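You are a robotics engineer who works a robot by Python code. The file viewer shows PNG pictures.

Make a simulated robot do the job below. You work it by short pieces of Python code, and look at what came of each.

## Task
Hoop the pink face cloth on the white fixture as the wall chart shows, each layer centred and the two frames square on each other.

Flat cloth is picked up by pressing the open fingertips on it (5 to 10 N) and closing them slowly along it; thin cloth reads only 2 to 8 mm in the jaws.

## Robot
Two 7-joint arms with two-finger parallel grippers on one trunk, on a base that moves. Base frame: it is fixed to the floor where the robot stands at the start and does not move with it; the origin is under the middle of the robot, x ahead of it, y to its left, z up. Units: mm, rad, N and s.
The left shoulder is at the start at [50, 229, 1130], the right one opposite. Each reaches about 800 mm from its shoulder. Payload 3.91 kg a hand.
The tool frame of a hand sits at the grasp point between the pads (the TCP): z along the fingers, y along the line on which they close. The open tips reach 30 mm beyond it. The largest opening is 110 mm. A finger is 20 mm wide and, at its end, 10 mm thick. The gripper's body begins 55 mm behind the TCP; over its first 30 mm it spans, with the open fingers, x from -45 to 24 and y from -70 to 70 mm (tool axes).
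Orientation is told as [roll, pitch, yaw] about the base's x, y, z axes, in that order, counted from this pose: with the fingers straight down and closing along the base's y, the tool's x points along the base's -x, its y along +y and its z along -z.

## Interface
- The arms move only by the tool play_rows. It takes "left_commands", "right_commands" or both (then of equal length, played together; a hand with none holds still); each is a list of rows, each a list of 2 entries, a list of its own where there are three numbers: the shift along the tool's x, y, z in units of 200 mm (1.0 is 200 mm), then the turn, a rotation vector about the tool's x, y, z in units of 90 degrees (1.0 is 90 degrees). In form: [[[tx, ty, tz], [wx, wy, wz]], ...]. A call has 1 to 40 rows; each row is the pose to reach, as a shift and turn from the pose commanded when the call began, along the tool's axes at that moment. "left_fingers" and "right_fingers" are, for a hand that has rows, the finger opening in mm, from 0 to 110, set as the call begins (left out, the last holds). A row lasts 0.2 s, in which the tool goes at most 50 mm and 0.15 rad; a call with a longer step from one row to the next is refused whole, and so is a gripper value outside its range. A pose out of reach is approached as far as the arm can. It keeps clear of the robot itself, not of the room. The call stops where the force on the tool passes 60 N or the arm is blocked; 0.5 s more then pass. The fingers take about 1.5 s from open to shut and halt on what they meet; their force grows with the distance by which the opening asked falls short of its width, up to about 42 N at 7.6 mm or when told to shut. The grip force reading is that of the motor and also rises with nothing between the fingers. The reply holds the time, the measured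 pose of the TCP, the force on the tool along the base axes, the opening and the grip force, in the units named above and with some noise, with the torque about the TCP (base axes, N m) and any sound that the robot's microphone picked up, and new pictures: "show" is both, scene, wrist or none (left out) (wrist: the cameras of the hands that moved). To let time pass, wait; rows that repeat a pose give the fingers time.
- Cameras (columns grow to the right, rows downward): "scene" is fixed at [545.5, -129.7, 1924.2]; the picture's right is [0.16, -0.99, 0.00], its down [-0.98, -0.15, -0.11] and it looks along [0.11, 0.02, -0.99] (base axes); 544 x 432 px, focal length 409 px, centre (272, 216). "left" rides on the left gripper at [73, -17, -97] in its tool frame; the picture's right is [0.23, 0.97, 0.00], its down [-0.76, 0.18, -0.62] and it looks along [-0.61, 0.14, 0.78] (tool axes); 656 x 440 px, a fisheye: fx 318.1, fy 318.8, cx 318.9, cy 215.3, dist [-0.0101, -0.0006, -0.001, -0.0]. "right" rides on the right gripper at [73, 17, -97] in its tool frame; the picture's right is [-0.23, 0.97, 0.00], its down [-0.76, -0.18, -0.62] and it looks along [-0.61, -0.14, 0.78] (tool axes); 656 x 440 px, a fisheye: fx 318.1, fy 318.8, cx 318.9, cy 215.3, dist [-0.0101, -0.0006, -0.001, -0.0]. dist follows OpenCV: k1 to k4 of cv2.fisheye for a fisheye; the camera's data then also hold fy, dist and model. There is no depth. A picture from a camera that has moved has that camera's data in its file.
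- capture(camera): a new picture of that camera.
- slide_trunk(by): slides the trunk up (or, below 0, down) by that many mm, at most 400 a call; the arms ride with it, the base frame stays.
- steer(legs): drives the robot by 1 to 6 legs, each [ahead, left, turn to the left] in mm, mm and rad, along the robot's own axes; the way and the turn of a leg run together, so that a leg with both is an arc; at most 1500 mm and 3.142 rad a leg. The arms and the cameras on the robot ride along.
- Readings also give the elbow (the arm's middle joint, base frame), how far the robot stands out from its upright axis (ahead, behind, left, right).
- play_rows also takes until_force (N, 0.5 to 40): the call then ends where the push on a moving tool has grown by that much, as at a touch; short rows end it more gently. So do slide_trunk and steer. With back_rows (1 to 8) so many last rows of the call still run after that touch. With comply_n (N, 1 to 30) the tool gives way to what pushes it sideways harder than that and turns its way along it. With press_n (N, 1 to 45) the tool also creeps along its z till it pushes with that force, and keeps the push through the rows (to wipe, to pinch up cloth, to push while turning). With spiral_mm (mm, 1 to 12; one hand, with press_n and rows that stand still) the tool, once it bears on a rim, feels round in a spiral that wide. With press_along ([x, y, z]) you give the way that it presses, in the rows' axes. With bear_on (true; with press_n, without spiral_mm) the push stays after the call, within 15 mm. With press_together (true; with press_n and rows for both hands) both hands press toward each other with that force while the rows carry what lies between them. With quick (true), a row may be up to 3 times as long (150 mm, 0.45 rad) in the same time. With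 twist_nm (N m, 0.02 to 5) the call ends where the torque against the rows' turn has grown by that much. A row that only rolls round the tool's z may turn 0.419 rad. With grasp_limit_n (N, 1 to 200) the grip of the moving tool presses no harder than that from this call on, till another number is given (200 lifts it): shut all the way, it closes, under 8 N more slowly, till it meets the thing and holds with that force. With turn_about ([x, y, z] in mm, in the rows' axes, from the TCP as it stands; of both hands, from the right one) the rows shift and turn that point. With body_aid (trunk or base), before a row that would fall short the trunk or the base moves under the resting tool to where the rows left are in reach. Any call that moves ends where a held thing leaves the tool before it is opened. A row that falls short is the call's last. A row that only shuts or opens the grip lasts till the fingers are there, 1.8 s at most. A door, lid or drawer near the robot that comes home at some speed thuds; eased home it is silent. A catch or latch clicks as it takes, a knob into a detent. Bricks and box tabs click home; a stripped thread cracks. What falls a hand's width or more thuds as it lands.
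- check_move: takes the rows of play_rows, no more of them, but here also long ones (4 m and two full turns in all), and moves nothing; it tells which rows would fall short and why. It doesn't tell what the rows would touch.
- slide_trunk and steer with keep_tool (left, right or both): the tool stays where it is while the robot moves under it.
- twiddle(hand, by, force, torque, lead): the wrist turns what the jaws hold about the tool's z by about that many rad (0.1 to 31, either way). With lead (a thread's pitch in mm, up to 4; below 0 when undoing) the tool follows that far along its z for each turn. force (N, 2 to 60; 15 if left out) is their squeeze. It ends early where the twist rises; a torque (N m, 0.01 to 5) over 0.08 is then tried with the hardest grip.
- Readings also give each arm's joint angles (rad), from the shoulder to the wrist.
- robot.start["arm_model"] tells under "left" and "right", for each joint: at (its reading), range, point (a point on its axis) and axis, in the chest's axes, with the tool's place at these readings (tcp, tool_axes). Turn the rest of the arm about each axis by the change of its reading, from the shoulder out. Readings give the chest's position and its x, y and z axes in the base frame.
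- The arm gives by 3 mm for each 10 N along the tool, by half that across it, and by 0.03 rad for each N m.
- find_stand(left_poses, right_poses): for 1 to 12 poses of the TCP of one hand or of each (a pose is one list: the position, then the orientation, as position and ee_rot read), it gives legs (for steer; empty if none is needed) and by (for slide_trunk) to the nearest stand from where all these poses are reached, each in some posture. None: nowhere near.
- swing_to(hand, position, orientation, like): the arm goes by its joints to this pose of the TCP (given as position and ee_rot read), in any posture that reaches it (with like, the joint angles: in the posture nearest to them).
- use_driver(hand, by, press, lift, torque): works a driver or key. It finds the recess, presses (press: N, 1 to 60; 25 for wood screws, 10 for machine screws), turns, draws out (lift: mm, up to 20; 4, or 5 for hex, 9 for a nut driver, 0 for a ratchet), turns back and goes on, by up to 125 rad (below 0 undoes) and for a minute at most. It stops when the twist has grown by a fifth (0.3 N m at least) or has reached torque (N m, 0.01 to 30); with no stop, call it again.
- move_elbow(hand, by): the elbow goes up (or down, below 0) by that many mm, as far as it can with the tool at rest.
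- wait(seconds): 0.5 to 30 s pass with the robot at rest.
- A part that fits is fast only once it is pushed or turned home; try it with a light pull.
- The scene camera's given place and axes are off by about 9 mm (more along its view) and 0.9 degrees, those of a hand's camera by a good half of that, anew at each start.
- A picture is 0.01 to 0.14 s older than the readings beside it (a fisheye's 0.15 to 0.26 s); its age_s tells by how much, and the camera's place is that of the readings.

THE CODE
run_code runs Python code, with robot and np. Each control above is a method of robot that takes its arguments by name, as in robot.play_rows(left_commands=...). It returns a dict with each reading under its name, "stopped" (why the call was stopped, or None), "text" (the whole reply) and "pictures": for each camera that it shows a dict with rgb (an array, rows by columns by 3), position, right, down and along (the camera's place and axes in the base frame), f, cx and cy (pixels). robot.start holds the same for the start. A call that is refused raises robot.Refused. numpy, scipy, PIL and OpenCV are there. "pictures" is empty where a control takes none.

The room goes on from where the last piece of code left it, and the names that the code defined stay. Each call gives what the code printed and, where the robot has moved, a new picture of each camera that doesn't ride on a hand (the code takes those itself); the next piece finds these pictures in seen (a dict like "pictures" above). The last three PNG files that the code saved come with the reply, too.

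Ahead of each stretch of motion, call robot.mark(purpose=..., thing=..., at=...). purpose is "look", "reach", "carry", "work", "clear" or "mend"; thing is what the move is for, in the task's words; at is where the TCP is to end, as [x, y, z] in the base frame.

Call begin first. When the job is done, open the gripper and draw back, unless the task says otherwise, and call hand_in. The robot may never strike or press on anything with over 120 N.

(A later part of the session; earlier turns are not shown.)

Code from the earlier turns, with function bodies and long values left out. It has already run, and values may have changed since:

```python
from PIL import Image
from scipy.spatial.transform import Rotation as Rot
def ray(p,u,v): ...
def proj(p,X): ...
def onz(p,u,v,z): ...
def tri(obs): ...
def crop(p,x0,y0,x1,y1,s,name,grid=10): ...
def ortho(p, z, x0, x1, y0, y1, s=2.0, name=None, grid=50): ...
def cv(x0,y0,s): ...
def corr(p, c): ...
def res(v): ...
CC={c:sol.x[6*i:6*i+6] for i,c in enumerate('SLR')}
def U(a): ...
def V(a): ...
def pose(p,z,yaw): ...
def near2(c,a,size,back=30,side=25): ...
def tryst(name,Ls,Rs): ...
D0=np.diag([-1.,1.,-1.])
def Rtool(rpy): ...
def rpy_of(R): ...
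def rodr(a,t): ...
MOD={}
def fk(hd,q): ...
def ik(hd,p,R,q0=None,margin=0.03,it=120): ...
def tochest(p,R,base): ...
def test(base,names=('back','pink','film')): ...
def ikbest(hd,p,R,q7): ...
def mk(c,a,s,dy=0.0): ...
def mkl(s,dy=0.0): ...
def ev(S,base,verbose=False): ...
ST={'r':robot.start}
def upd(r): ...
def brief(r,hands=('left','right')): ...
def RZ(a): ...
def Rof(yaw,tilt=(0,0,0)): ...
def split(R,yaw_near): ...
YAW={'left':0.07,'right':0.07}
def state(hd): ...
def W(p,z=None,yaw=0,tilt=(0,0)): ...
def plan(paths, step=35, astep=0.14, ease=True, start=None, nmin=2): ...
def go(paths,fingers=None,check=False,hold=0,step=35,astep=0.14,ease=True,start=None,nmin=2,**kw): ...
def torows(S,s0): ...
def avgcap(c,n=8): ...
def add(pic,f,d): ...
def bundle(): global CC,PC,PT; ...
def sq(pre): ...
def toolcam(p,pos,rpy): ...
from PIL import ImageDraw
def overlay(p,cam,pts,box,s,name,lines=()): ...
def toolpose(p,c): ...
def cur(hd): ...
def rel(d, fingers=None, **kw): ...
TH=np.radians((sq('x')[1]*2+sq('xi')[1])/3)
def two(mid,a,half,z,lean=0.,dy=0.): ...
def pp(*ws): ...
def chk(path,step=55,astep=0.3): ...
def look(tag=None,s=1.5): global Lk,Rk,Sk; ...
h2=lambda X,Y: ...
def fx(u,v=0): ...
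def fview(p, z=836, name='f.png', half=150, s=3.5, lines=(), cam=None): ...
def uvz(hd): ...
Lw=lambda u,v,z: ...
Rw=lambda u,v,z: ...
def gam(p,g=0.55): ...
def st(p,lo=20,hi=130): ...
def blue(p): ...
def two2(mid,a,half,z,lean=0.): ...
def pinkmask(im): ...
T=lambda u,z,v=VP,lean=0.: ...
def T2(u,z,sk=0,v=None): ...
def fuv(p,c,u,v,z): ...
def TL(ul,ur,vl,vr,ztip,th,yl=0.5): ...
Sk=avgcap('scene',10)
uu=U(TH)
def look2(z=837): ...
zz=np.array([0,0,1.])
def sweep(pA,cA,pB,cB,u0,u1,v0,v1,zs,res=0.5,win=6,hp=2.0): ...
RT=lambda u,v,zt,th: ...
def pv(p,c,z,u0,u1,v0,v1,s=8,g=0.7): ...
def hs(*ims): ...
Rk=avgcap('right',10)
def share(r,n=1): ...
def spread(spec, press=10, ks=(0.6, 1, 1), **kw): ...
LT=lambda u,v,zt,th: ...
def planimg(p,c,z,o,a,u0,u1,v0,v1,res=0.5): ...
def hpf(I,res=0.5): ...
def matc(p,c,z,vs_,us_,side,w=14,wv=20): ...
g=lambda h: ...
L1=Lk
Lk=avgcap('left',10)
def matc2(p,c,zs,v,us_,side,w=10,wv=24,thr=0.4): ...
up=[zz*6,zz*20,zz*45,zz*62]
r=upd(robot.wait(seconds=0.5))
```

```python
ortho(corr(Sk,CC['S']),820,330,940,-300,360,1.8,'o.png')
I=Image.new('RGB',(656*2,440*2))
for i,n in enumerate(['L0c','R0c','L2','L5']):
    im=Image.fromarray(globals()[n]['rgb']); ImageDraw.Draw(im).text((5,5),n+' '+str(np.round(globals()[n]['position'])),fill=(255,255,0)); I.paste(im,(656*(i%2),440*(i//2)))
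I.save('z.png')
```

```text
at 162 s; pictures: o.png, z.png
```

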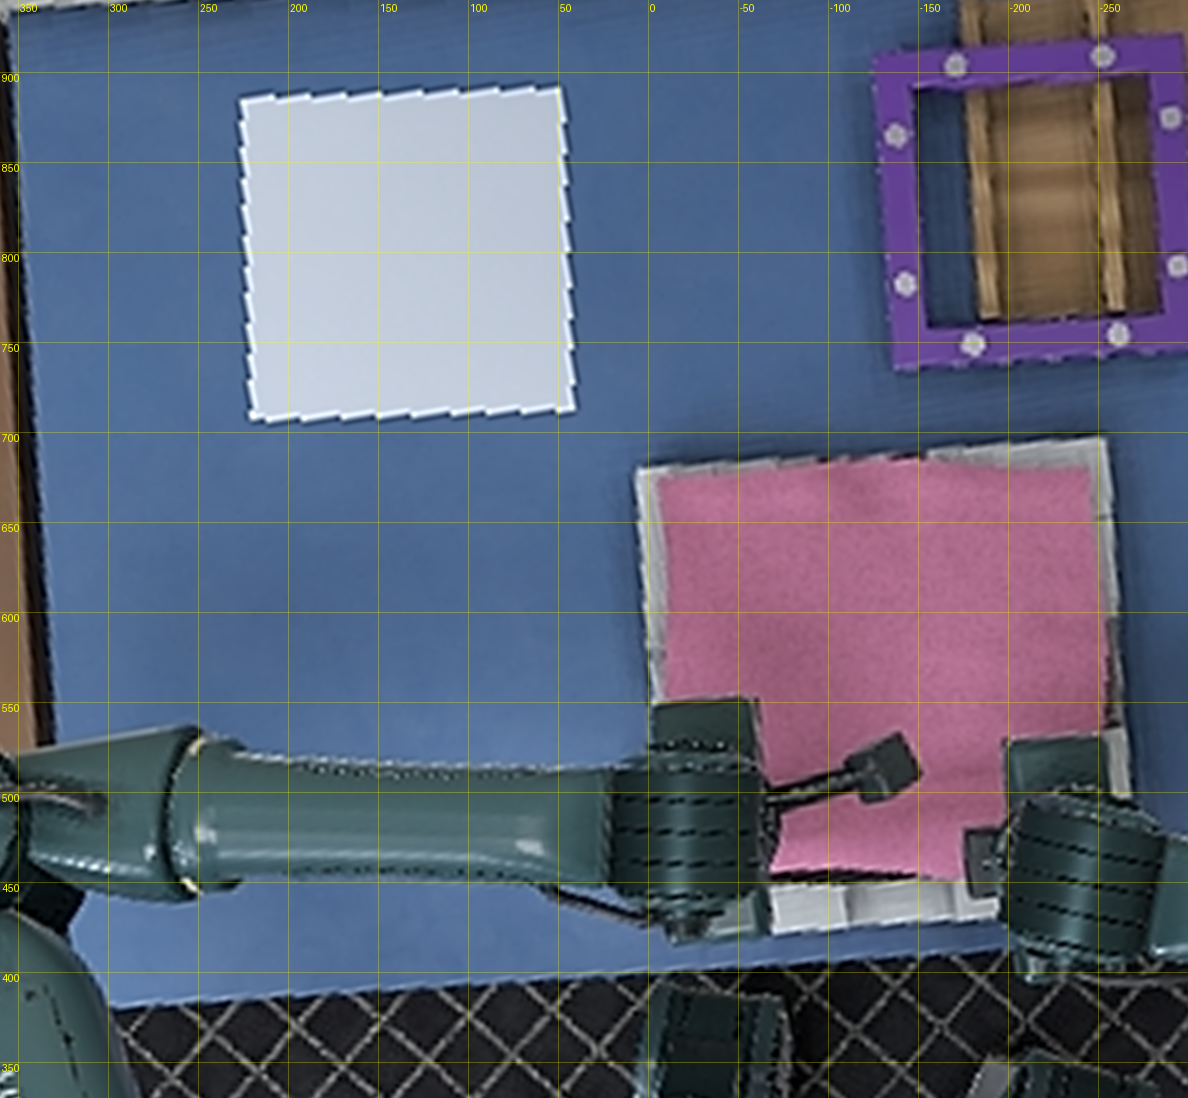

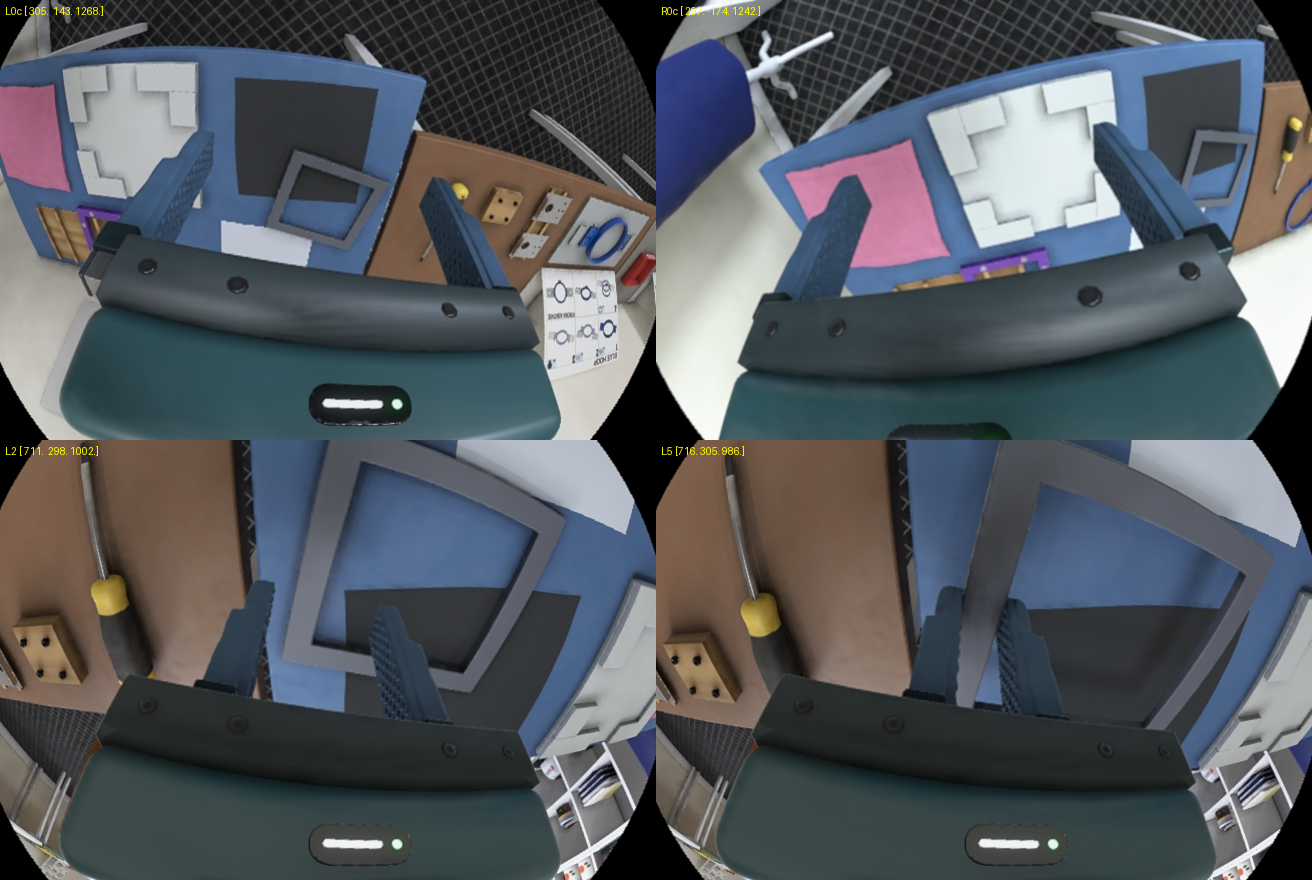

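```python
def HP_(u,v,zt,th,yaw):  # pose from the fingertips' place; th<0: fingers point ahead
    return W(fx(u+30*np.sin(th),v),zt+30*np.cos(th),TH+yaw,V(TH)[:2]*th)
def RofW(s): return Rof(s[3],(s[4],s[5],0))
def track(hd,seq,base,q0,n=5):
    q=np.array(q0,float); worst=0; mar=9; out=[]; near=1e9
    for a,b in zip(seq[:-1],seq[1:]):
        for t in np.linspace(0,1,n+1)[1:]:
            s=a+(b-a)*t; p,R=tochest(s[:3],RofW(s),base)
            q,ep,er,pts=ik(hd,p,R,q,it=40); worst=max(worst,ep+er*300)
            rg=MOD[hd]['rg']; mar=min(mar,np.min(np.minimum(q-rg[:,0],rg[:,1]-q)))
            for k in np.linspace(0,1,5):
                x=pts[3]+(pts[5]-pts[3])*k; near=min(near,np.hypot(x[0],x[1]*0.8))
        out.append(q.copy())
    return worst,mar,near,out
VF=240
def seqs(yl,hs_=62):
    gl=-0.95
    L=[HP_(120,249,900,-0.6,yl),HP_(203,249,822,-0.7,yl),HP_(-141,VF,822,-0.7,yl),HP_(-200,VF+hs_,850,gl,yl),HP_(-158,VF+hs_,820,gl,yl),HP_(-60,VF+hs_,1010,-0.5,yl),HP_(55,hs_,1020,-0.5,yl),HP_(0,hs_,950,-0.8,yl),HP_(-72,hs_,856,gl,yl),HP_(-130,hs_,890,gl,yl)]
    yr=-1.5*np.pi
    R=[HP_(-160,-40,900,-0.3,yr),HP_(-200,VF-hs_,850,gl,yr),HP_(-158,VF-hs_,820,gl,yr),HP_(-60,VF-hs_,1010,-0.5,yr),HP_(55,-hs_,1020,-0.5,yr),HP_(0,-hs_,950,-0.8,yr),HP_(-72,-hs_,856,gl,yr),HP_(-130,-hs_,890,gl,yr)]
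    return L,R
qL=ST['r']['left_joint angles']; qR=ST['r']['right_joint angles']
b0=(137.1,-110.4,-0.199,1209.2)
def ride(s,b):
    p=RZ(b[2]-b0[2])@(s[:3]-[b0[0],b0[1],0])+[b[0],b[1],0]; return np.r_[p,s[3]+b[2]-b0[2],s[4:]]
sl,sr=state('left'),state('right')
for yl in (0.5*np.pi,1.5*np.pi):
  L,R=seqs(yl,72 if yl<2 else 62)
  for b in [(x,y,a,z) for x in (-10,30) for y in (-60,20) for a in (0.07,0.3) for z in (1209,1130)]:
    wl,ml,nl,ol=track('left',[ride(sl,b)]+L,b,qL); wr,mr,nr,orr=track('right',[ride(sr,b)]+R,b,qR)
    print(round(yl,1),b,'L err %.0f mar %.2f near %.0f | R err %.0f mar %.2f near %.0f'%(wl,ml,nl,wr,mr,nr))
```

```text
1.6 (-10, -60, 0.07, 1209) L err 459 mar 0.03 near 197 | R err 173 mar 0.03 near 275
1.6 (-10, -60, 0.07, 1130) L err 75 mar 0.03 near 245 | R err 137 mar 0.03 near 249
1.6 (-10, -60, 0.3, 1209) L err 393 mar 0.03 near 227 | R err 201 mar 0.03 near 284
1.6 (-10, -60, 0.3, 1130) L err 468 mar 0.03 near 241 | R err 165 mar 0.03 near 269
1.6 (-10, 20, 0.07, 1209) L err 47 mar 0.03 near 198 | R err 172 mar 0.03 near 99
1.6 (-10, 20, 0.07, 1130) L err 11 mar 0.03 near 204 | R err 130 mar 0.03 near 242
1.6 (-10, 20, 0.3, 1209) L err 85 mar 0.03 near 207 | R err 199 mar 0.03 near 280
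1.6 (-10, 20, 0.3, 1130) L err 80 mar 0.03 near 210 | R err 155 mar 0.03 near 119
1.6 (30, -60, 0.07, 1209) L err 113 mar 0.03 near 191 | R err 195 mar 0.03 near 248
1.6 (30, -60, 0.07, 1130) L err 100 mar 0.03 near 205 | R err 160 mar 0.03 near 230
1.6 (30, -60, 0.3, 1209) L err 98 mar 0.03 near 210 | R err 224 mar 0.03 near 261
1.6 (30, -60, 0.3, 1130) L err 61 mar 0.03 near 210 | R err 194 mar 0.03 near 253
1.6 (30, 20, 0.07, 1209) L err 53 mar 0.03 near 162 | R err 194 mar 0.03 near 99
1.6 (30, 20, 0.07, 1130) L err 37 mar 0.03 near 169 | R err 153 mar 0.03 near 221
1.6 (30, 20, 0.3, 1209) L err 63 mar 0.03 near 172 | R err 226 mar 0.03 near 248
1.6 (30, 20, 0.3, 1130) L err 59 mar 0.03 near 178 | R err 185 mar 0.03 near 249
4.7 (-10, -60, 0.07, 1209) L err 472 mar 0.03 near 261 | R err 173 mar 0.03 near 275
4.7 (-10, -60, 0.07, 1130) L err 108 mar 0.03 near 288 | R err 138 mar 0.03 near 250
4.7 (-10, -60, 0.3, 1209) L err 392 mar 0.03 near 223 | R err 201 mar 0.03 near 284
4.7 (-10, -60, 0.3, 1130) L err 466 mar 0.03 near 282 | R err 166 mar 0.03 near 270
4.7 (-10, 20, 0.07, 1209) L err 430 mar 0.03 near 259 | R err 173 mar 0.03 near 99
4.7 (-10, 20, 0.07, 1130) L err 115 mar 0.03 near 259 | R err 132 mar 0.03 near 241
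4.7 (-10, 20, 0.3, 1209) L err 135 mar 0.03 near 274 | R err 200 mar 0.03 near 279
4.7 (-10, 20, 0.3, 1130) L err 94 mar 0.03 near 248 | R err 158 mar 0.03 near 181
4.7 (30, -60, 0.07, 1209) L err 169 mar 0.03 near 282 | R err 195 mar 0.03 near 249
4.7 (30, -60, 0.07, 1130) L err 148 mar 0.03 near 258 | R err 160 mar 0.03 near 232
4.7 (30, -60, 0.3, 1209) L err 434 mar 0.03 near 188 | R err 224 mar 0.03 near 261
4.7 (30, -60, 0.3, 1130) L err 97 mar 0.03 near 242 | R err 195 mar 0.03 near 253
4.7 (30, 20, 0.07, 1209) L err 183 mar 0.03 near 260 | R err 195 mar 0.03 near 99
4.7 (30, 20, 0.07, 1130) L err 145 mar 0.03 near 242 | R err 154 mar 0.03 near 222
4.7 (30, 20, 0.3, 1209) L err 155 mar 0.03 near 251 | R err 224 mar 0.03 near 257
4.7 (30, 20, 0.3, 1130) L err 108 mar 0.03 near 224 | R err 186 mar 0.03 near 247
at 162 s; pictures: none, as the robot has not moved
```

```python
def HQ(hd,u,v,zt,th,toe,yaw):
    sg=1 if hd=='left' else -1
    R=Rot.from_rotvec(V(TH)*th).as_matrix()@Rot.from_rotvec(-sg*U(TH)*toe).as_matrix()@Rof(TH+yaw)
    y,t=split(R,TH+yaw); p=fx(u,v).copy(); p[2]=zt; p=p-30*R[:,2]
    return np.r_[p,y,t[:2]]
print(RofW(HQ('left',0,0,0,-0.95,0.5,np.pi/2)).round(2))
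def seqs(hd,yaw,toe,h=60,gl=-0.95):
    f=lambda u,v,z,th,t=toe:HQ(hd,u,v,z,th,t,yaw); s=1 if hd=='left' else -1
    com=[f(-200,VF+s*(h+20),850,gl),f(-158,VF+s*h,820,gl),f(-60,VF+s*h,1010,-0.5),f(55,s*h,1020,-0.5),f(0,s*h,950,-0.8),f(-72,s*h,856,gl),f(-130,s*(h+30),890,gl)]
    if hd=='left': return [f(120,249,900,-0.6,0),f(203,249,822,-0.7,0),f(-141,VF,822,-0.7,0)]+com
    return [f(-160,-40,900,-0.3)]+com
res=[]
for hd,q0,s0,yaws in (('left',qL,sl,(0.5*np.pi,)),('right',qR,sr,(-1.5*np.pi,-0.5*np.pi))):
  for yaw in yaws:
    for toe in (0.4,0.7):
      S_=seqs(hd,yaw,toe)
      for b in [(x,y,a,z) for x in (0,) for y in (-20,50) for a in (0.0,0.2) for z in (1209,1130)]:
        w,m,n,o=track(hd,[ride(s0,b)]+S_,b,q0,n=4)
        print(hd,round(yaw,1),toe,b,'err %.0f mar %.2f near %.0f'%(w,m,n),'q7',np.round([x[6] for x in o],1))
```

```text
[[-0.33 -0.58  0.74]
 [-0.9  -0.04 -0.43]
 [ 0.28 -0.81 -0.51]]
left 1.6 0.4 (0, -20, 0.0, 1209) err 201 mar 0.03 near 220 q7 [-0.5 -0.8  0.6  1.   0.8 -0.8 -0.7 -0.4  1.2  1.3]
left 1.6 0.4 (0, -20, 0.0, 1130) err 53 mar 0.03 near 196 q7 [-0.6 -0.7  0.1 -1.6 -1.5 -0.9 -0.8 -0.7  1.1  1.2]
left 1.6 0.4 (0, -20, 0.2, 1209) err 502 mar 0.03 near 217 q7 [-0.7 -1.1 -0.8  1.   0.9  1.   1.2  0.8  0.6  0.6]
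left 1.6 0.4 (0, -20, 0.2, 1130) err 534 mar 0.03 near 310 q7 [-0.7 -1.2 -1.2 -1.7 -3.  -3.  -1.5 -1.7 -2.6 -2.2]
left 1.6 0.4 (0, 50, 0.0, 1209) err 470 mar 0.03 near 205 q7 [-0.4 -0.9 -0.4  0.7  0.7 -1.2 -1.3 -1.6 -3.  -3. ]
left 1.6 0.4 (0, 50, 0.0, 1130) err 117 mar 0.03 near 200 q7 [-0.5 -0.7  0.2  1.2  1.2 -0.3 -0.5  0.9  1.2  1.2]
left 1.6 0.4 (0, 50, 0.2, 1209) err 139 mar 0.03 near 196 q7 [-0.6 -0.6  0.6  1.2  1.1 -0.1 -0.6  0.6  0.8  1. ]
left 1.6 0.4 (0, 50, 0.2, 1130) err 103 mar 0.03 near 197 q7 [-0.6 -0.9  0.3  1.3  1.2 -0.5 -0.7  0.5  0.9  0.9]
left 1.6 0.7 (0, -20, 0.0, 1209) err 52 mar 0.03 near 154 q7 [-0.5 -0.8  0.6 -2.  -2.  -1.1 -1.  -1.  -1.4 -1.6]
left 1.6 0.7 (0, -20, 0.0, 1130) err 18 mar 0.03 near 191 q7 [-0.6 -0.7  0.1 -1.5 -1.4 -0.9 -0.8 -0.7 -1.4 -1.4]
left 1.6 0.7 (0, -20, 0.2, 1209) err 374 mar 0.03 near 285 q7 [-0.7 -1.1 -0.8 -3.  -3.  -3.  -1.8 -2.4 -3.  -3. ]
left 1.6 0.7 (0, -20, 0.2, 1130) err 440 mar 0.03 near 326 q7 [-0.7 -1.2 -1.2 -3.  -3.  -3.  -1.7 -2.1 -2.9 -2.8]
left 1.6 0.7 (0, 50, 0.0, 1209) err 577 mar 0.03 near 209 q7 [-0.4 -0.9 -0.4  1.   0.9  1.3  1.3  0.9  0.7  0.7]
left 1.6 0.7 (0, 50, 0.0, 1130) err 82 mar 0.03 near 252 q7 [-0.5 -0.7  0.2 -1.1 -1.2 -0.8 -0.8 -0.7 -0.7 -0.6]
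left 1.6 0.7 (0, 50, 0.2, 1209) err 239 mar 0.03 near 87 q7 [-0.6 -0.6  0.6  1.2 -0.9 -0.9 -0.9 -0.6 -1.8 -1.9]
left 1.6 0.7 (0, 50, 0.2, 1130) err 54 mar 0.03 near 257 q7 [-0.6 -0.9  0.3 -0.9 -1.  -0.8 -0.9 -0.6 -0.9 -0.8]
right -4.7 0.4 (0, -20, 0.0, 1209) err 142 mar 0.03 near 274 q7 [2.5 3.  3.  2.8 2.  2.3 2.5 2.5]
right -4.7 0.4 (0, -20, 0.0, 1130) err 101 mar 0.03 near 247 q7 [2.5 3.  3.  2.8 2.1 2.2 2.5 2.7]
right -4.7 0.4 (0, -20, 0.2, 1209) err 121 mar 0.03 near 91 q7 [2.6 1.  1.  2.3 1.8 1.6 1.3 1.3]
right -4.7 0.4 (0, -20, 0.2, 1130) err 123 mar 0.03 near 255 q7 [2.6 3.  3.  2.8 2.1 2.3 2.7 2.5]
right -4.7 0.4 (0, 50, 0.0, 1209) err 140 mar 0.03 near 288 q7 [2.2 3.  3.  2.8 1.9 2.  2.5 2.7]
right -4.7 0.4 (0, 50, 0.0, 1130) err 95 mar 0.03 near 263 q7 [2.2 3.  3.  2.8 1.9 2.  2.4 2.7]
right -4.7 0.4 (0, 50, 0.2, 1209) err 89 mar 0.03 near 96 q7 [2.2 1.  1.  2.1 1.6 1.4 1.  1. ]
right -4.7 0.4 (0, 50, 0.2, 1130) err 129 mar 0.03 near 285 q7 [2.2 3.  3.  2.8 2.  2.1 3.  3. ]
right -4.7 0.7 (0, -20, 0.0, 1209) err 0 mar 0.03 near 203 q7 [2.  1.8 1.7 2.1 1.6 1.3 1.  1. ]
right -4.7 0.7 (0, -20, 0.0, 1130) err 0 mar 0.03 near 187 q7 [2.1 1.7 1.7 2.1 1.6 1.4 1.1 1.1]
right -4.7 0.7 (0, -20, 0.2, 1209) err 0 mar 0.03 near 191 q7 [1.9 1.7 1.6 2.1 1.6 1.3 0.9 0.9]
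right -4.7 0.7 (0, -20, 0.2, 1130) err 14 mar 0.03 near 166 q7 [2.  1.6 1.5 2.1 1.7 1.5 1.1 1.1]
right -4.7 0.7 (0, 50, 0.0, 1209) err 0 mar 0.03 near 261 q7 [1.6 2.1 2.1 2.3 1.5 1.3 0.9 0.9]
right -4.7 0.7 (0, 50, 0.0, 1130) err 0 mar 0.03 near 266 q7 [1.8 2.3 2.2 2.4 1.6 1.5 1.1 1.1]
right -4.7 0.7 (0, 50, 0.2, 1209) err 149 mar 0.03 near 323 q7 [ 1.4  3.   3.   2.7  1.5  0.9 -0.6 -0.9]
right -4.7 0.7 (0, 50, 0.2, 1130) err 104 mar 0.03 near 306 q7 [ 1.6  3.   3.   2.6  1.6  1.2 -0.2 -0.2]
right -1.6 0.4 (0, -20, 0.0, 1209) err 111 mar 0.03 near 80 q7 [-0.5 -2.2 -2.2 -1.  -1.4 -1.6 -1.8 -1.8]
right -1.6 0.4 (0, -20, 0.0, 1130) err 29 mar 0.03 near 194 q7 [-0.6  1.5  1.4 -0.2 -1.2 -0.3 -0.3 -0.3]
right -1.6 0.4 (0, -20, 0.2, 1209) err 121 mar 0.03 near 91 q7 [-0.5 -2.1 -2.1 -0.9 -1.4 -1.5 -1.9 -1.9]
right -1.6 0.4 (0, -20, 0.2, 1130) err 70 mar 0.03 near 184 q7 [-0.6  1.4  1.3 -0.  -1.1 -0.5 -0.4 -0.6]
right -1.6 0.4 (0, 50, 0.0, 1209) err 86 mar 0.03 near 91 q7 [-0.9 -2.2 -2.2 -1.2 -1.6 -1.8 -2.2 -2.1]
right -1.6 0.4 (0, 50, 0.0, 1130) err 89 mar 0.03 near 92 q7 [-0.9 -2.1 -2.1 -0.8 -1.4 -1.5 -1.7 -1.7]
right -1.6 0.4 (0, 50, 0.2, 1209) err 89 mar 0.03 near 96 q7 [-0.9 -2.1 -2.1 -1.1 -1.6 -1.8 -2.2 -2.2]
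right -1.6 0.4 (0, 50, 0.2, 1130) err 87 mar 0.03 near 96 q7 [-0.9 -2.1 -2.  -0.6 -1.3 -1.4 -1.8 -1.8]
right -1.6 0.7 (0, -20, 0.0, 1209) err 0 mar 0.03 near 203 q7 [-1.2 -1.4 -1.4 -1.  -1.5 -1.8 -2.2 -2.1]
right -1.6 0.7 (0, -20, 0.0, 1130) err 0 mar 0.03 near 188 q7 [-1.1 -1.4 -1.5 -1.1 -1.5 -1.8 -2.1 -2. ]
right -1.6 0.7 (0, -20, 0.2, 1209) err 0 mar 0.03 near 191 q7 [-1.2 -1.5 -1.5 -1.1 -1.5 -1.8 -2.3 -2.2]
right -1.6 0.7 (0, -20, 0.2, 1130) err 14 mar 0.03 near 166 q7 [-1.1 -1.6 -1.6 -1.  -1.4 -1.7 -2.1 -2. ]
right -1.6 0.7 (0, 50, 0.0, 1209) err 0 mar 0.03 near 261 q7 [-1.6 -1.  -1.1 -0.8 -1.6 -1.8 -2.3 -2.3]
right -1.6 0.7 (0, 50, 0.0, 1130) err 0 mar 0.03 near 266 q7 [-1.4 -0.9 -0.9 -0.7 -1.5 -1.7 -2.  -2. ]
right -1.6 0.7 (0, 50, 0.2, 1209) err 0 mar 0.03 near 248 q7 [-1.7 -1.2 -1.2 -0.8 -1.5 -1.8 -2.3 -2.3]
right -1.6 0.7 (0, 50, 0.2, 1130) err 19 mar 0.03 near 255 q7 [-1.5 -1.  -1.1 -0.7 -1.4 -1.7 -2.  -2.1]
at 162 s; pictures: none, as the robot has not moved
```

```python
def pose6(s): return [float(x) for x in np.r_[s[:3],Rot.from_matrix(RofW(s)@D0.T).as_euler('xyz')]]
print(pose6(sl),ST['r']['left_ee_rot'])
SL=seqs('left',0.5*np.pi,0.7); SR=seqs('right',-1.5*np.pi,0.7)
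for nm,a,b in (('all',SL[1:],SR[1:]),('no drag start',SL[2:],SR[1:]),('drag start',SL[1:2],None)):
    kw={'left_poses':[pose6(s) for s in a]}
    if b: kw['right_poses']=[pose6(s) for s in b]
    try:
        r=robot.find_stand(**kw); print(nm,r['text'][:500])
    except Exception as e: print(nm,'ERR',e)
from scipy.optimize import least_squares
def ik2(hd,p,R,q0):
    rg=MOD[hd]['rg']; mid=rg.mean(1); hw=(rg[:,1]-rg[:,0])/2
    def f(q):
        pc,Rc,pts,_=fk(hd,q); return np.r_[(pc-p)/3,Rot.from_matrix(R@Rc.T).as_rotvec()*100,0.5*((q-mid)/hw)**6,0.15*(q-q0)]
    s=least_squares(f,np.clip(q0,rg[:,0]+.01,rg[:,1]-.01),bounds=(rg[:,0],rg[:,1]),max_nfev=25); pc,Rc,pts,_=fk(hd,s.x)
    return s.x,np.linalg.norm(pc-p),np.linalg.norm(s.fun[3:6])/100,pts
def track2(hd,seq,base,q0,n=3,verbose=False):
    q=np.array(q0,float); worst=0; mar=9; near=1e9; rg=MOD[hd]['rg']
    for a,b in zip(seq[:-1],seq[1:]):
        for t in np.linspace(0,1,n+1)[1:]:
            s=a+(b-a)*t; p,R=tochest(s[:3],RofW(s),base); q,ep,er,pts=ik2(hd,p,R,q); worst=max(worst,ep+er*300)
            mar=min(mar,np.min(np.minimum(q-rg[:,0],rg[:,1]-q))); near=min(near,np.hypot(pts[5][0],pts[5][1]*0.8))
        if verbose: print('  ',q.round(2),'err %.1f'%(ep+er*300),'elbow',pts[3].round(),'wrist',pts[5].round())
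    return worst,mar,near
for b in [(0,0,0,1130),(0,30,0,1130),(20,10,0,1100),(0,20,0.07,1100)]:
    print(b,np.round(track2('left',[ride(sl,b)]+SL,b,qL),2),np.round(track2('right',[ride(sr,b)]+SR,b,qR),2))
```

```text
[493.8902281596211, -54.144269308265066, 925.8400999139835, 0.028909477521103955, 0.0035794023059432245, 1.63693546154013] [0.03, 0.004, 1.636]
all legs: [[-75.0, 0.0, 0.0], [0.0, 0.0, 0.262]]
by: 0.0
no drag start legs: [[-75.0, 0.0, 0.0], [0.0, 0.0, 0.262]]
by: 0.0
drag start legs: []
by: 0.0
(0, 0, 0, 1130) [ 24.57   0.   269.15] [  0.04   0.11 246.2 ]
(0, 30, 0, 1130) [ 41.86   0.   257.22] [  0.04   0.1  257.77]
(20, 10, 0, 1100) [ 44.68   0.   247.77] [  3.72   0.   232.42]
(0, 20, 0.07, 1100) [ 22.47   0.   263.77] [  0.17   0.   250.2 ]
at 162 s; pictures: scene
```

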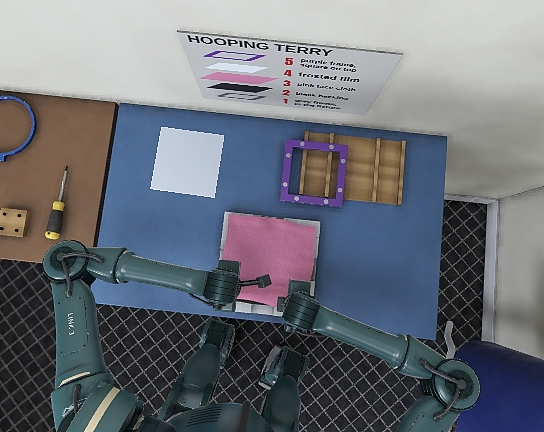

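```python
b=(0,-40,0.07,1150)
print(track2('left',[ride(sl,b)]+SL,b,qL,verbose=True)); print(track2('right',[ride(sr,b)]+SR,b,qR,verbose=True))
b=(64,-95,0.063,1209)
print(track2('left',[ride(sl,b)]+SL,b,qL,verbose=True)); print(track2('right',[ride(sr,b)]+SR,b,qR,verbose=True))
```

```text
[ 1.53  0.4  -1.73  1.28 -2.08  1.04 -0.51] err 0.0 elbow [343. 332. -15.] wrist [547. 117. -68.]
   [ 1.35  0.1  -1.76  0.59 -2.03  0.7  -0.77] err 0.0 elbow [352. 240. -72.] wrist [ 612.  117. -160.]
   [ 1.51  0.54 -2.16  2.26 -2.72  1.41  0.47] err 0.0 elbow [323. 374. -28.] wrist [ 268.  109. -160.]
   [-0.63  1.14 -0.06  2.32 -2.    0.24 -1.52] err 0.0 elbow [ -12.  510. -117.] wrist [ 215.  331. -202.]
   [-0.34  0.9  -0.24  2.17 -1.99  0.43 -1.66] err 0.0 elbow [   3.  468. -193.] wrist [ 257.  311. -232.]
   [ 0.72  0.88 -0.43  1.97 -1.65  1.32 -1.02] err 0.0 elbow [ 199.  462. -142.] wrist [411. 311.   8.]
   [ 1.37  0.3  -1.19  1.35 -1.77  1.   -0.79] err 0.1 elbow [347. 302. -54.] wrist [525.  70.  18.]
   [ 1.19  0.46 -1.37  1.76 -2.38  0.74 -0.43] err 0.0 elbow [ 318.  349. -102.] wrist [430.  70. -83.]
   [ 0.27  0.2  -0.74  1.91 -2.82  0.85 -1.11] err 0.1 elbow [ 145.  277. -292.] wrist [ 342.   71. -196.]
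   [-0.03  0.04 -0.51  2.2  -2.83  1.08 -1.4 ] err 0.0 elbow [  58.  233. -311.] wrist [ 284.  101. -162.]
(np.float64(19.947933274973053), np.float64(1.9539925233402755e-14), np.float64(282.03184199195954))
   [ 0.81  1.31 -1.06  2.19 -1.49  0.81  2.16] err 0.0 elbow [ 127. -524.  -60.] wrist [ 340. -313.  -89.]
   [-0.44 -0.09 -0.42  2.3  -2.82  0.96  1.38] err 0.0 elbow [ -64. -192. -286.] wrist [ 213. -112. -202.]
   [-0.3  -0.12 -0.41  2.1  -2.8   0.89  1.37] err 0.0 elbow [ -23. -184. -298.] wrist [ 255.  -92. -232.]
   [ 0.85  0.23 -0.67  1.91 -2.24  1.49  2.47] err 0.0 elbow [ 290. -286. -189.] wrist [409. -93.   8.]
   [ 0.98  0.65 -0.49  1.44 -1.71  1.43  1.85] err 0.0 elbow [ 270. -409. -125.] wrist [ 523. -333.   18.]
   [ 0.56  0.9  -0.49  1.84 -1.73  0.91  1.73] err 0.0 elbow [ 170. -467. -160.] wrist [ 428. -333.  -83.]
   [ 0.11  1.03 -0.49  1.99 -1.79  0.44  1.54] err 0.0 elbow [  86. -490. -165.] wrist [ 340. -333. -196.]
   [-0.2   1.41 -0.33  2.2  -1.55  0.16  1.49] err 0.0 elbow [  57. -534.  -60.] wrist [ 282. -362. -162.]
(np.float64(0.07852121070967008), np.float64(0.04216434369735511), np.float64(231.2588990773987))
   [ 1.43  0.66 -1.78  1.59 -2.28  0.99 -0.36] err 0.0 elbow [304. 403. -40.] wrist [ 485.  180. -127.]
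   [ 1.31  0.4  -1.88  1.04 -2.32  0.66 -0.39] err 0.0 elbow [331. 333. -82.] wrist [ 551.  180. -219.]
   [ 1.59  0.41 -2.57  2.33 -2.86  1.4   0.86] err 31.2 elbow [339. 342. -12.] wrist [ 217.  150. -208.]
   [-0.89  0.58  0.32  2.16 -1.38  0.71 -2.52] err 0.3 elbow [-136.  404. -177.] wrist [ 152.  392. -261.]
   [-0.6   0.31  0.3   2.03 -1.67  0.96 -2.45] err 0.0 elbow [-101.  330. -252.] wrist [ 194.  372. -291.]
   [ 0.15  0.94  0.02  2.11 -1.61  1.31 -1.24] err 0.0 elbow [  97.  480. -176.] wrist [348. 372. -51.]
   [ 0.98  0.47 -0.92  1.73 -2.01  1.13 -0.78] err 0.0 elbow [ 293.  356. -147.] wrist [464. 133. -41.]
   [ 0.64  0.58 -0.97  2.   -2.52  0.86 -0.72] err 0.0 elbow [ 220.  385. -208.] wrist [ 369.  132. -142.]
   [-0.2   0.07 -0.38  2.02 -2.63  0.81 -1.72] err 0.1 elbow [   6.  242. -307.] wrist [ 281.  132. -255.]
   [-0.44  0.   -0.26  2.29 -2.59  0.95 -1.85] err 0.0 elbow [ -63.  225. -289.] wrist [ 223.  162. -221.]
(np.float64(31.193219784307022), np.float64(3.552713678800501e-15), np.float64(247.88742175021747))
   [ 0.17  1.02 -0.63  2.34 -2.01  0.96  2.35] err 0.0 elbow [  95. -487. -167.] wrist [ 281. -251. -148.]
   [-0.72 -0.25 -0.51  2.12 -2.83  0.67  1.05] err 0.1 elbow [-132. -142. -236.] wrist [ 153.  -52. -261.]
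   [-0.53 -0.26 -0.49  1.93 -2.83  0.63  1.12] err 0.1 elbow [ -84. -139. -265.] wrist [ 195.  -32. -291.]
   [ 0.67  0.12 -0.83  2.   -2.51  1.44  2.56] err 0.0 elbow [ 254. -250. -234.] wrist [350. -31. -51.]
   [ 0.73  0.63 -0.49  1.76 -1.85  1.32  2.02] err 0.0 elbow [ 234. -405. -178.] wrist [ 465. -271.  -41.]
   [ 0.34  0.85 -0.54  2.04 -2.04  0.79  1.93] err 0.0 elbow [ 138. -455. -195.] wrist [ 370. -271. -142.]
   [-0.18  0.71 -0.36  2.06 -2.15  0.51  1.52] err 0.0 elbow [  25. -426. -239.] wrist [ 282. -271. -255.]
   [-0.51  0.71 -0.06  2.28 -2.03  0.59  1.39] err 0.0 elbow [ -47. -431. -215.] wrist [ 224. -302. -221.]
(np.float64(30.057300546738244), np.float64(4.440892098500626e-16), np.float64(158.98694561537238))
at 162 s; pictures: none, as the robot has not moved
```

```python
def stand(u,v,z): p=fx(u,v); return (p[0],p[1],TH,z)
def seqAB(hd,toe,h=60,gl=-1.1,gl2=-0.9):
    yaw=0.5*np.pi if hd=='left' else -1.5*np.pi; s=1 if hd=='left' else -1
    f=lambda u,v,z,th,t=toe:HQ(hd,u,v,z,th,t,yaw)
    A=[f(-195,VF+s*(h+25),835,gl),f(-158,VF+s*h,822,gl),f(-100,VF+s*h,900,-0.8),f(-40,VF+s*h,1020,-0.5)]
    if hd=='left': A=[f(120,249,900,-0.6,0.2),f(203,249,822,-0.7,0.2),f(-141,VF,822,-0.7,0.5)]+A
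    B=[f(55,s*h,1020,-0.5),f(0,s*h,950,-0.8),f(-72,s*h,856,gl2),f(-110,s*(h+30),885,gl2)]
    return A,B
for z in (1209,1150):
  for toe in (0.7,):
    b1=stand(-548,200,z); b2=stand(-470,0,z)
    for hd,q0,s0 in (('left',qL,sl),('right',qR,sr)):
        A,B=seqAB(hd,toe); print(hd,z,toe)
        d_=np.r_[np.array(b1[:2])-b2[:2],0,0,0,0]
        print(np.round(track2(hd,[ride(s0,b1)]+A+[x+d_ for x in B],b1,q0,verbose=True),2))
```

```text
left 1209 0.7
   [ 1.38  0.31 -1.7   1.17 -2.09  0.82 -0.54] err 0.0 elbow [346. 305. -59.] wrist [ 546.   93. -131.]
   [ 1.19 -0.16 -1.47  0.14 -1.79  0.49 -1.33] err 9.8 elbow [ 332.  161. -112.] wrist [ 604.   95. -220.]
   [ 0.01  0.45 -0.67  2.08 -2.86  0.95 -0.94] err 0.1 elbow [  70.  353. -284.] wrist [ 283.  146. -239.]
   [-0.48  0.69 -0.33  2.11 -1.99  0.24 -2.05] err 0.0 elbow [ -45.  421. -225.] wrist [ 203.  267. -298.]
   [-0.33  0.55 -0.37  2.   -2.07  0.34 -2.03] err 0.0 elbow [ -20.  384. -260.] wrist [ 240.  242. -311.]
   [-0.    0.49 -0.27  2.1  -2.26  0.98 -1.44] err 0.0 elbow [  68.  369. -277.] wrist [ 327.  242. -192.]
   [ 0.69  0.66 -0.53  1.93 -1.91  1.29 -0.97] err 0.0 elbow [ 223.  411. -183.] wrist [427. 242. -41.]
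   [ 0.89  0.67 -0.81  1.86 -1.89  1.14 -0.86] err 0.0 elbow [ 255.  409. -148.] wrist [444. 202. -41.]
   [ 0.48  0.77 -0.79  2.12 -2.36  0.8  -0.87] err 0.0 elbow [ 169.  435. -200.] wrist [ 349.  202. -142.]
   [-0.24  0.37 -0.34  2.13 -2.44  0.76 -1.59] err 0.0 elbow [  -0.  335. -288.] wrist [ 266.  202. -248.]
   [-0.43  0.25 -0.11  2.31 -2.34  0.94 -1.79] err 0.0 elbow [ -57.  303. -282.] wrist [ 228.  232. -219.]
[  9.83   0.   291.95]
right 1209 0.7
   [-0.48  0.26 -0.32  2.1  -2.31  0.49  1.06] err 0.0 elbow [ -73. -304. -275.] wrist [ 203. -187. -298.]
   [-0.39  0.06 -0.27  1.97 -2.3   0.6   0.92] err 0.0 elbow [ -49. -243. -294.] wrist [ 240. -162. -311.]
   [ 0.04  0.24 -0.4   2.08 -2.54  1.06  1.76] err 0.0 elbow [  81. -295. -302.] wrist [ 327. -162. -192.]
   [ 0.73  0.43 -0.61  1.91 -2.12  1.35  2.29] err 0.0 elbow [ 254. -347. -203.] wrist [ 427. -162.  -41.]
   [ 0.78  0.57 -0.64  1.86 -1.97  1.27  2.23] err 0.0 elbow [ 250. -385. -179.] wrist [ 444. -202.  -41.]
   [ 0.33  0.64 -0.59  2.12 -2.35  0.93  2.1 ] err 0.0 elbow [ 148. -404. -237.] wrist [ 349. -202. -142.]
   [-0.27  0.27 -0.26  2.13 -2.42  0.84  1.43] err 0.0 elbow [ -12. -306. -295.] wrist [ 266. -202. -248.]
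   [-0.43  0.22 -0.1   2.31 -2.34  0.96  1.33] err 0.0 elbow [ -59. -295. -283.] wrist [ 228. -232. -219.]
[  0.12   0.   252.08]
left 1150 0.7
   [ 1.46  0.34 -1.63  1.24 -2.03  0.93 -0.57] err 0.0 elbow [347. 314. -33.] wrist [546.  93. -72.]
   [ 1.3   0.02 -1.63  0.5  -1.88  0.61 -1.  ] err 0.0 elbow [349. 214. -83.] wrist [ 612.   93. -163.]
   [ 0.55  0.75 -1.18  2.22 -2.85  0.99 -0.36] err 0.1 elbow [ 181.  428. -199.] wrist [ 283.  146. -180.]
   [-0.54  0.61 -0.16  2.3  -2.16  0.46 -1.86] err 0.0 elbow [ -65.  404. -230.] wrist [ 203.  267. -239.]
   [-0.4   0.37 -0.16  2.19 -2.19  0.64 -1.98] err 0.0 elbow [ -44.  337. -276.] wrist [ 240.  242. -252.]
   [ 0.08  0.46 -0.21  2.22 -2.26  1.17 -1.33] err 0.0 elbow [  93.  362. -277.] wrist [ 327.  242. -133.]
   [ 0.84  0.67 -0.54  1.94 -1.83  1.38 -0.88] err 0.0 elbow [ 248.  412. -153.] wrist [427. 242.  18.]
   [ 1.06  0.69 -0.84  1.87 -1.8   1.2  -0.79] err 0.0 elbow [ 274.  414. -111.] wrist [444. 202.  18.]
   [ 0.72  0.86 -0.9   2.2  -2.28  0.86 -0.71] err 0.0 elbow [ 201.  453. -153.] wrist [349. 202. -83.]
   [-0.14  0.46 -0.37  2.29 -2.51  0.89 -1.35] err 0.0 elbow [  28.  361. -280.] wrist [ 266.  202. -189.]
   [-0.34  0.28 -0.1   2.47 -2.39  1.1  -1.59] err 0.0 elbow [ -32.  313. -288.] wrist [ 228.  232. -160.]
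[  0.08   0.01 291.95]
right 1150 0.7
   [-0.49  0.23 -0.29  2.3  -2.48  0.66  1.26] err 0.0 elbow [ -75. -296. -277.] wrist [ 203. -187. -239.]
   [-0.39  0.   -0.24  2.16 -2.46  0.78  1.07] err 0.0 elbow [ -51. -225. -294.] wrist [ 240. -162. -252.]
   [ 0.18  0.3  -0.44  2.19 -2.53  1.19  1.95] err 0.0 elbow [ 121. -313. -291.] wrist [ 327. -162. -133.]
   [ 0.88  0.42 -0.6   1.92 -2.04  1.45  2.38] err 0.0 elbow [ 282. -346. -171.] wrist [ 427. -162.   18.]
   [ 0.94  0.58 -0.66  1.87 -1.89  1.34  2.31] err 0.0 elbow [ 274. -390. -143.] wrist [ 444. -202.   18.]
   [ 0.49  0.68 -0.6   2.2  -2.28  1.05  2.23] err 0.0 elbow [ 181. -415. -211.] wrist [ 349. -202.  -83.]
   [-0.18  0.36 -0.3   2.29 -2.49  0.95  1.69] err 0.0 elbow [  16. -334. -290.] wrist [ 266. -202. -189.]
   [-0.35  0.26 -0.09  2.47 -2.39  1.12  1.54] err 0.0 elbow [ -33. -308. -289.] wrist [ 228. -232. -160.]
[  0.2    0.05 252.08]
at 162 s; pictures: none, as the robot has not moved
```

```python
def drive(b,**kw):
    x,y,a=ST['r']['robot x, y, heading']; da=b[2]-a; m=a+da/2; d2=RZ(-m)@np.array([b[0]-x,b[1]-y,0.]); k=1 if abs(da)<1e-3 else (da/2)/np.sin(da/2)
    r=upd(robot.steer(legs=[[float(d2[0]*k),float(d2[1]*k),float(da)]],**kw))
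    for hd in YAW: YAW[hd]+=r['robot x, y, heading'][2]-a
    brief(r); print(r['robot x, y, heading'],r['chest position']); return r
b1=stand(-520,215,1209)
sl2=ride(sl,b1)
robot.mark(purpose='reach',thing='frosted film',at=[float(x) for x in sl2[:3]])
r=drive(b1)
Sk=avgcap('scene',8)
fview(Sk,840,'f.png',lines=(84,104,119),s=3.5)
look(s=1.3)
```

```text
t 164.1 stopped None
  left [356.0, 196.6, 924.3] [0.03, 0.004, 1.907] F [-0.6, -0.5, -0.3] T [-0.01, 0.03, -0.01] open 73.8 gf 0.0 q [ 1.14  0.73 -1.44  2.15 -1.89  1.61  0.1 ] el [269.5, 486.8, 1110.3]
  right [384.1, 36.1, 925.9] [0.004, 0.0, 1.91] F [0.3, 0.0, -0.4] T [0.01, -0.01, 0.0] open 47.1 gf 0.0 q [ 1.35  0.41 -1.65  1.95 -1.81  1.5   2.86] el [382.3, -259.1, 1142.7]
[28.9, 44.8, 0.072] [25.4, 47.7, 1208.4]
at 164 s; pictures: scene, f.png, h.png, o.png
```

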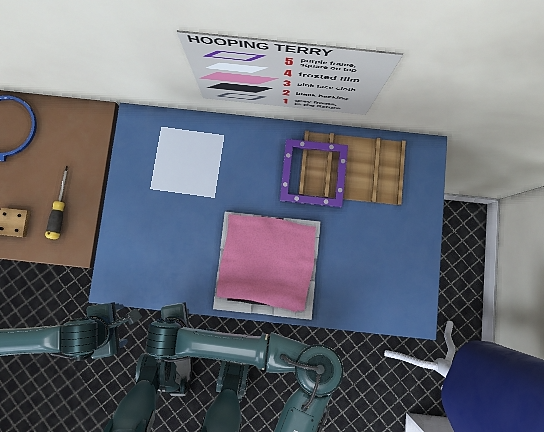

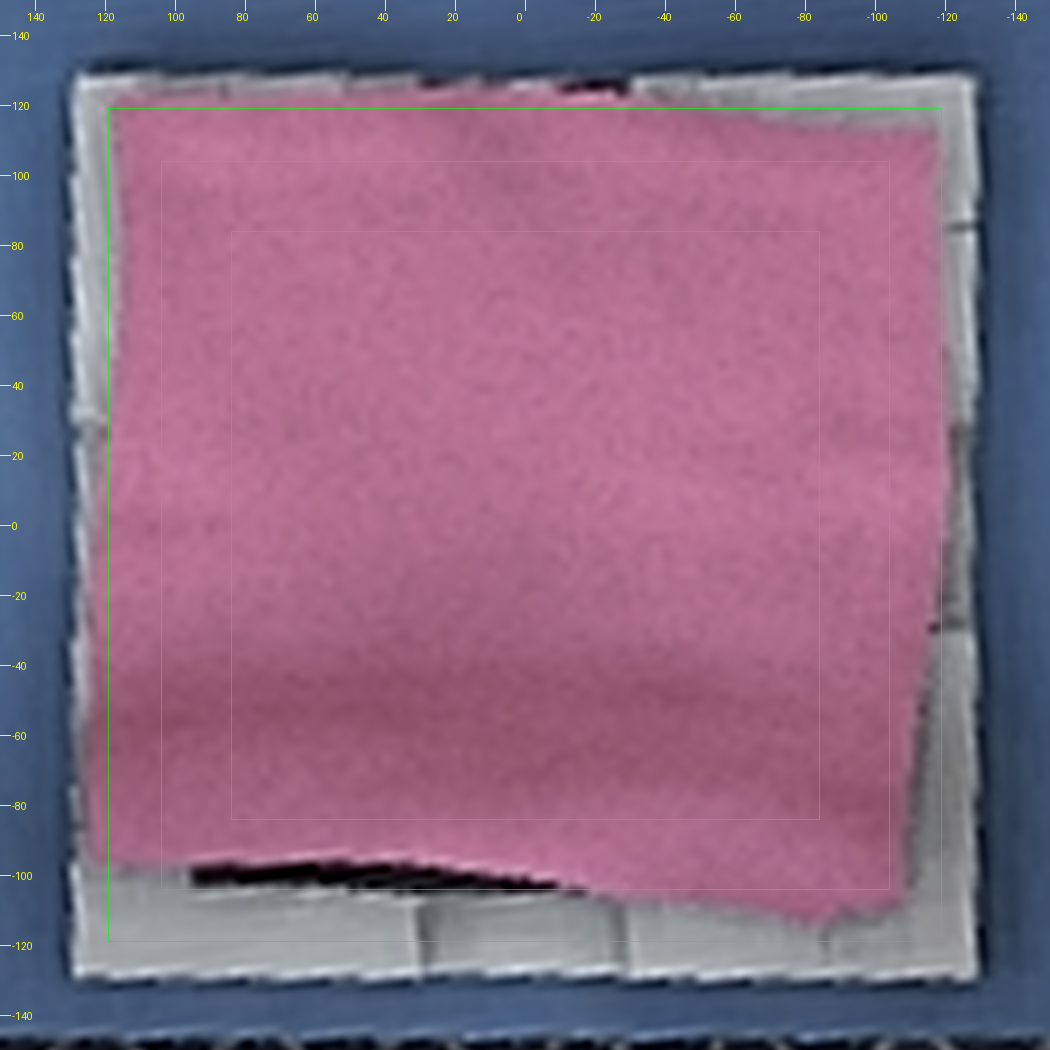

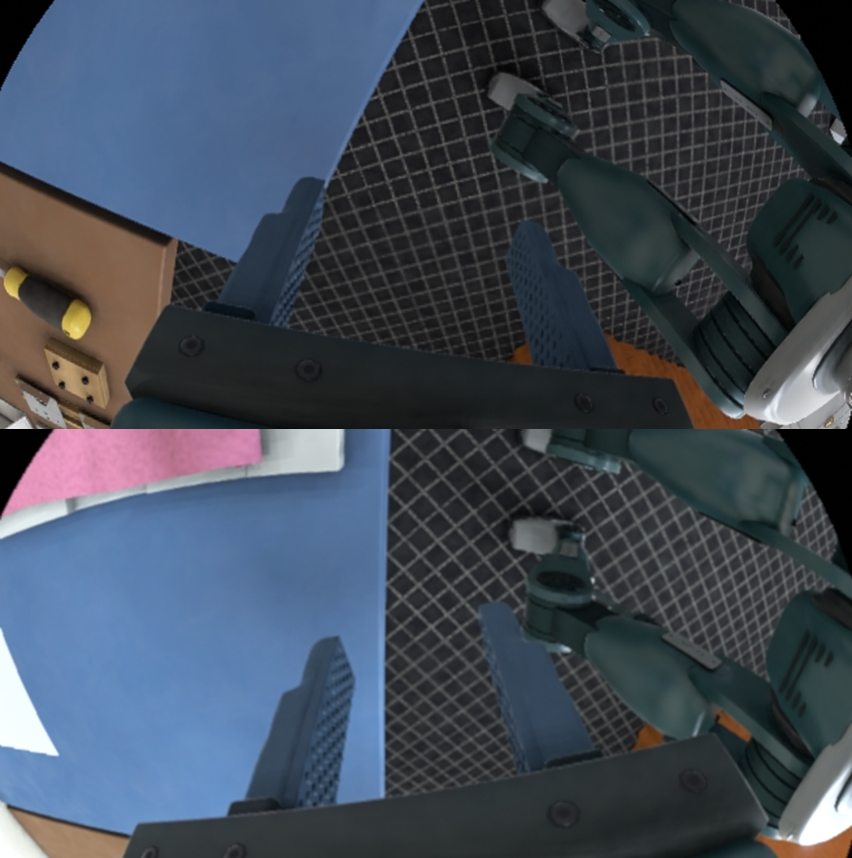

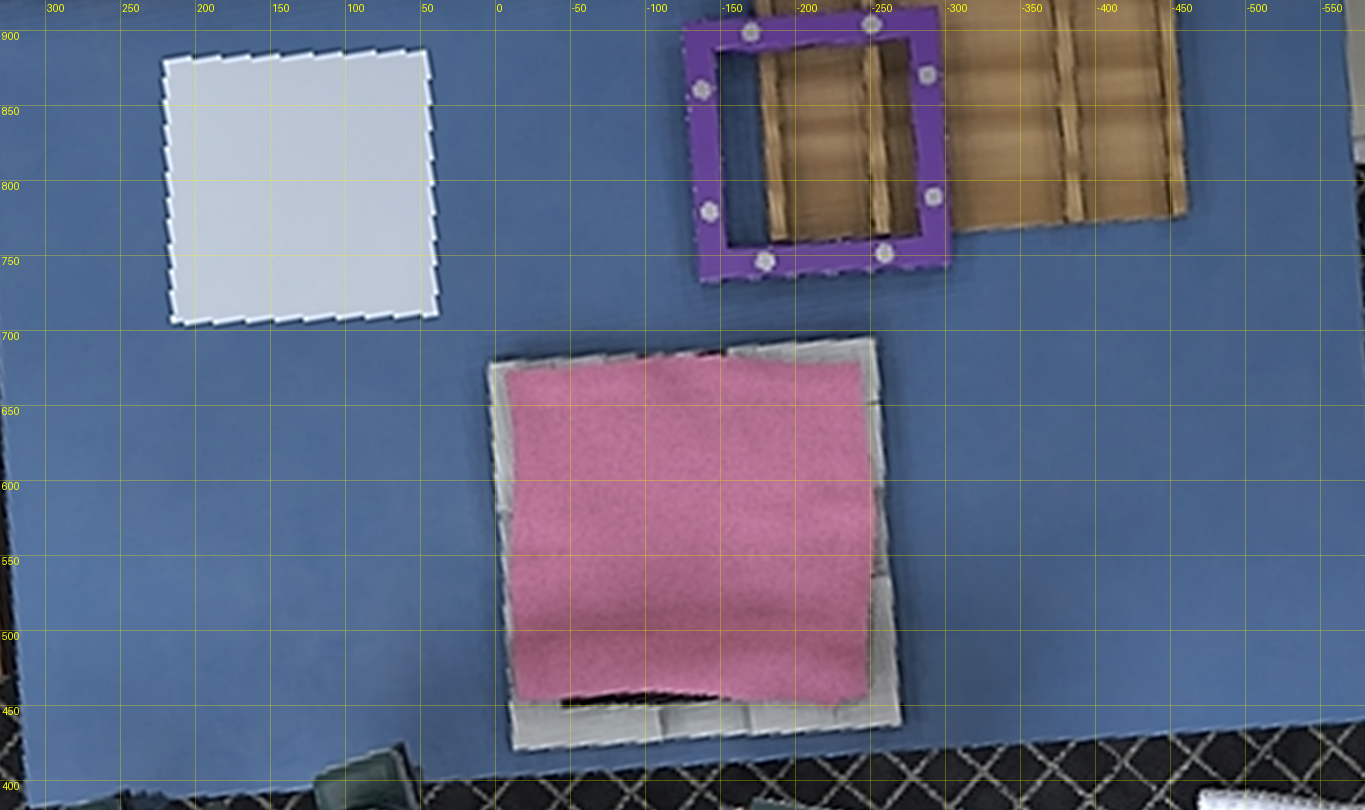

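```python
def DP(u,v,z,th,dyaw=0.,op=36):
    # left hand, by the lowest point of its near fingertip
    h=op/2+7; s=HQ('left',u+h*np.cos(th),v,z+h*np.sin(-th),th,0,0.5*np.pi+dyaw); return s
fR=lambda u,v,z,th,t=0.7:HQ('right',u,v,z,th,t,-1.5*np.pi)
fL=lambda u,v,z,th,t=0.7:HQ('left',u,v,z,th,t,0.5*np.pi)
reach={'left':[DP(60,285,900,-0.4,-0.026),DP(190,252,865,-0.6,-0.026),DP(205,250,828,-0.6,-0.026)]}
drag={'left':[DP(205,250,821,-0.6,-0.026),DP(30,245,821,-0.5,0),DP(-139,VF,821,-0.3,0)]}
chk({'left':reach['left']+drag['left']})
grip={'left':[DP(-165,VF+30,860,-0.5,0),fL(-200,VF+85,838,-1.05),fL(-158,VF+60,822,-1.1),fL(-100,VF+60,900,-0.8),fL(-40,VF+60,1020,-0.5)]}
chk({'left':reach['left'][-1:]+drag['left']+grip['left']},step=70,astep=0.35)
chk({'right':[fR(-200,VF-85,838,-1.05),fR(-158,VF-60,822,-1.1),fR(-100,VF-60,900,-0.8),fR(-40,VF-60,1020,-0.5)]})
print(uvz('left'),uvz('right'))
```

```text
16 left hand would fall short: row 9, 14, 15, 16 (row 9: the arm is stretched; short by 29.0 mm and 0.0 rad; the last pose is in reach with the trunk moved by -250.0 mm; with body_aid the robot looks for a place from which the rows are in reach)
20 left hand would fall short: row 10, 11, 12, 13, 14, 15, 16, 17 (row 10: the arm would meet the other arm; short by 31.0 mm and 0.035 rad; another posture of the arm reaches the last pose; with body_aid the robot looks for a place from which the rows are in reach)
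11 every row is in reach
[-180.377  342.177  924.044] [-162.376  181.435  926.668]
at 164 s; pictures: scene
```

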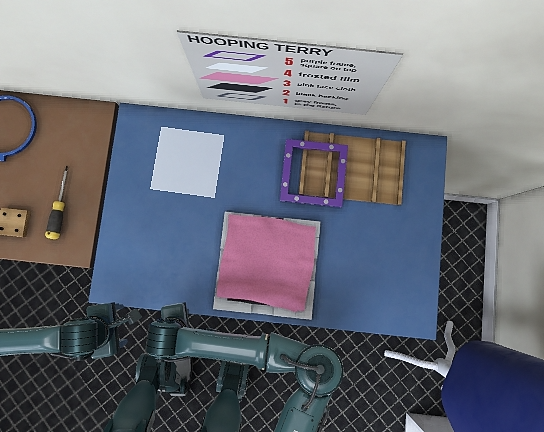

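```python
waitR=fR(-205,50,870,-0.9,0.6)
for th in (-0.8,-0.9,-1.0):
  for op in (36,):
    P={'left':[DP(60,285,900,-0.5,-0.026,op),DP(190,252,860,th,-0.026,op),DP(203,250,821,th,-0.026,op),DP(30,245,821,-0.6,0,op),DP(-139,VF,821,-0.35,0,op)],
       'right':[fR(-190,110,890,-0.4,0.3),waitR,waitR,waitR,waitR]}
    print(th,op); chk(P)
print(np.round(track2('left',[state('left')]+P['left'],(25.4,47.7,0.072,1208.4),ST['r']['left_joint angles'],verbose=True),2))
```

```text
-0.8 36
15 every row is in reach
-0.9 36
15 every row is in reach
-1.0 36
15 every row is in reach
   [ 1.48  0.35 -1.77  1.44 -2.12  1.13 -0.34] err 0.0 elbow [346. 317. -31.] wrist [ 496.   67. -103.]
   [ 1.42  0.02 -2.15  0.91 -2.62  0.72  0.18] err 0.0 elbow [355. 218. -57.] wrist [ 538.   33. -209.]
   [ 1.3  -0.09 -2.18  0.63 -2.6   0.59  0.14] err 0.0 elbow [343. 185. -94.] wrist [ 551.   31. -248.]
   [ 1.41  0.22 -1.98  1.45 -2.36  1.03  0.05] err 0.0 elbow [351. 278. -56.] wrist [ 446.   27. -192.]
   [ 1.36  0.31 -1.94  1.9  -2.28  1.3   0.22] err 0.0 elbow [343. 305. -70.] wrist [ 328.   23. -172.]
[  0.02   0.25 328.94]
at 164 s; pictures: scene
```

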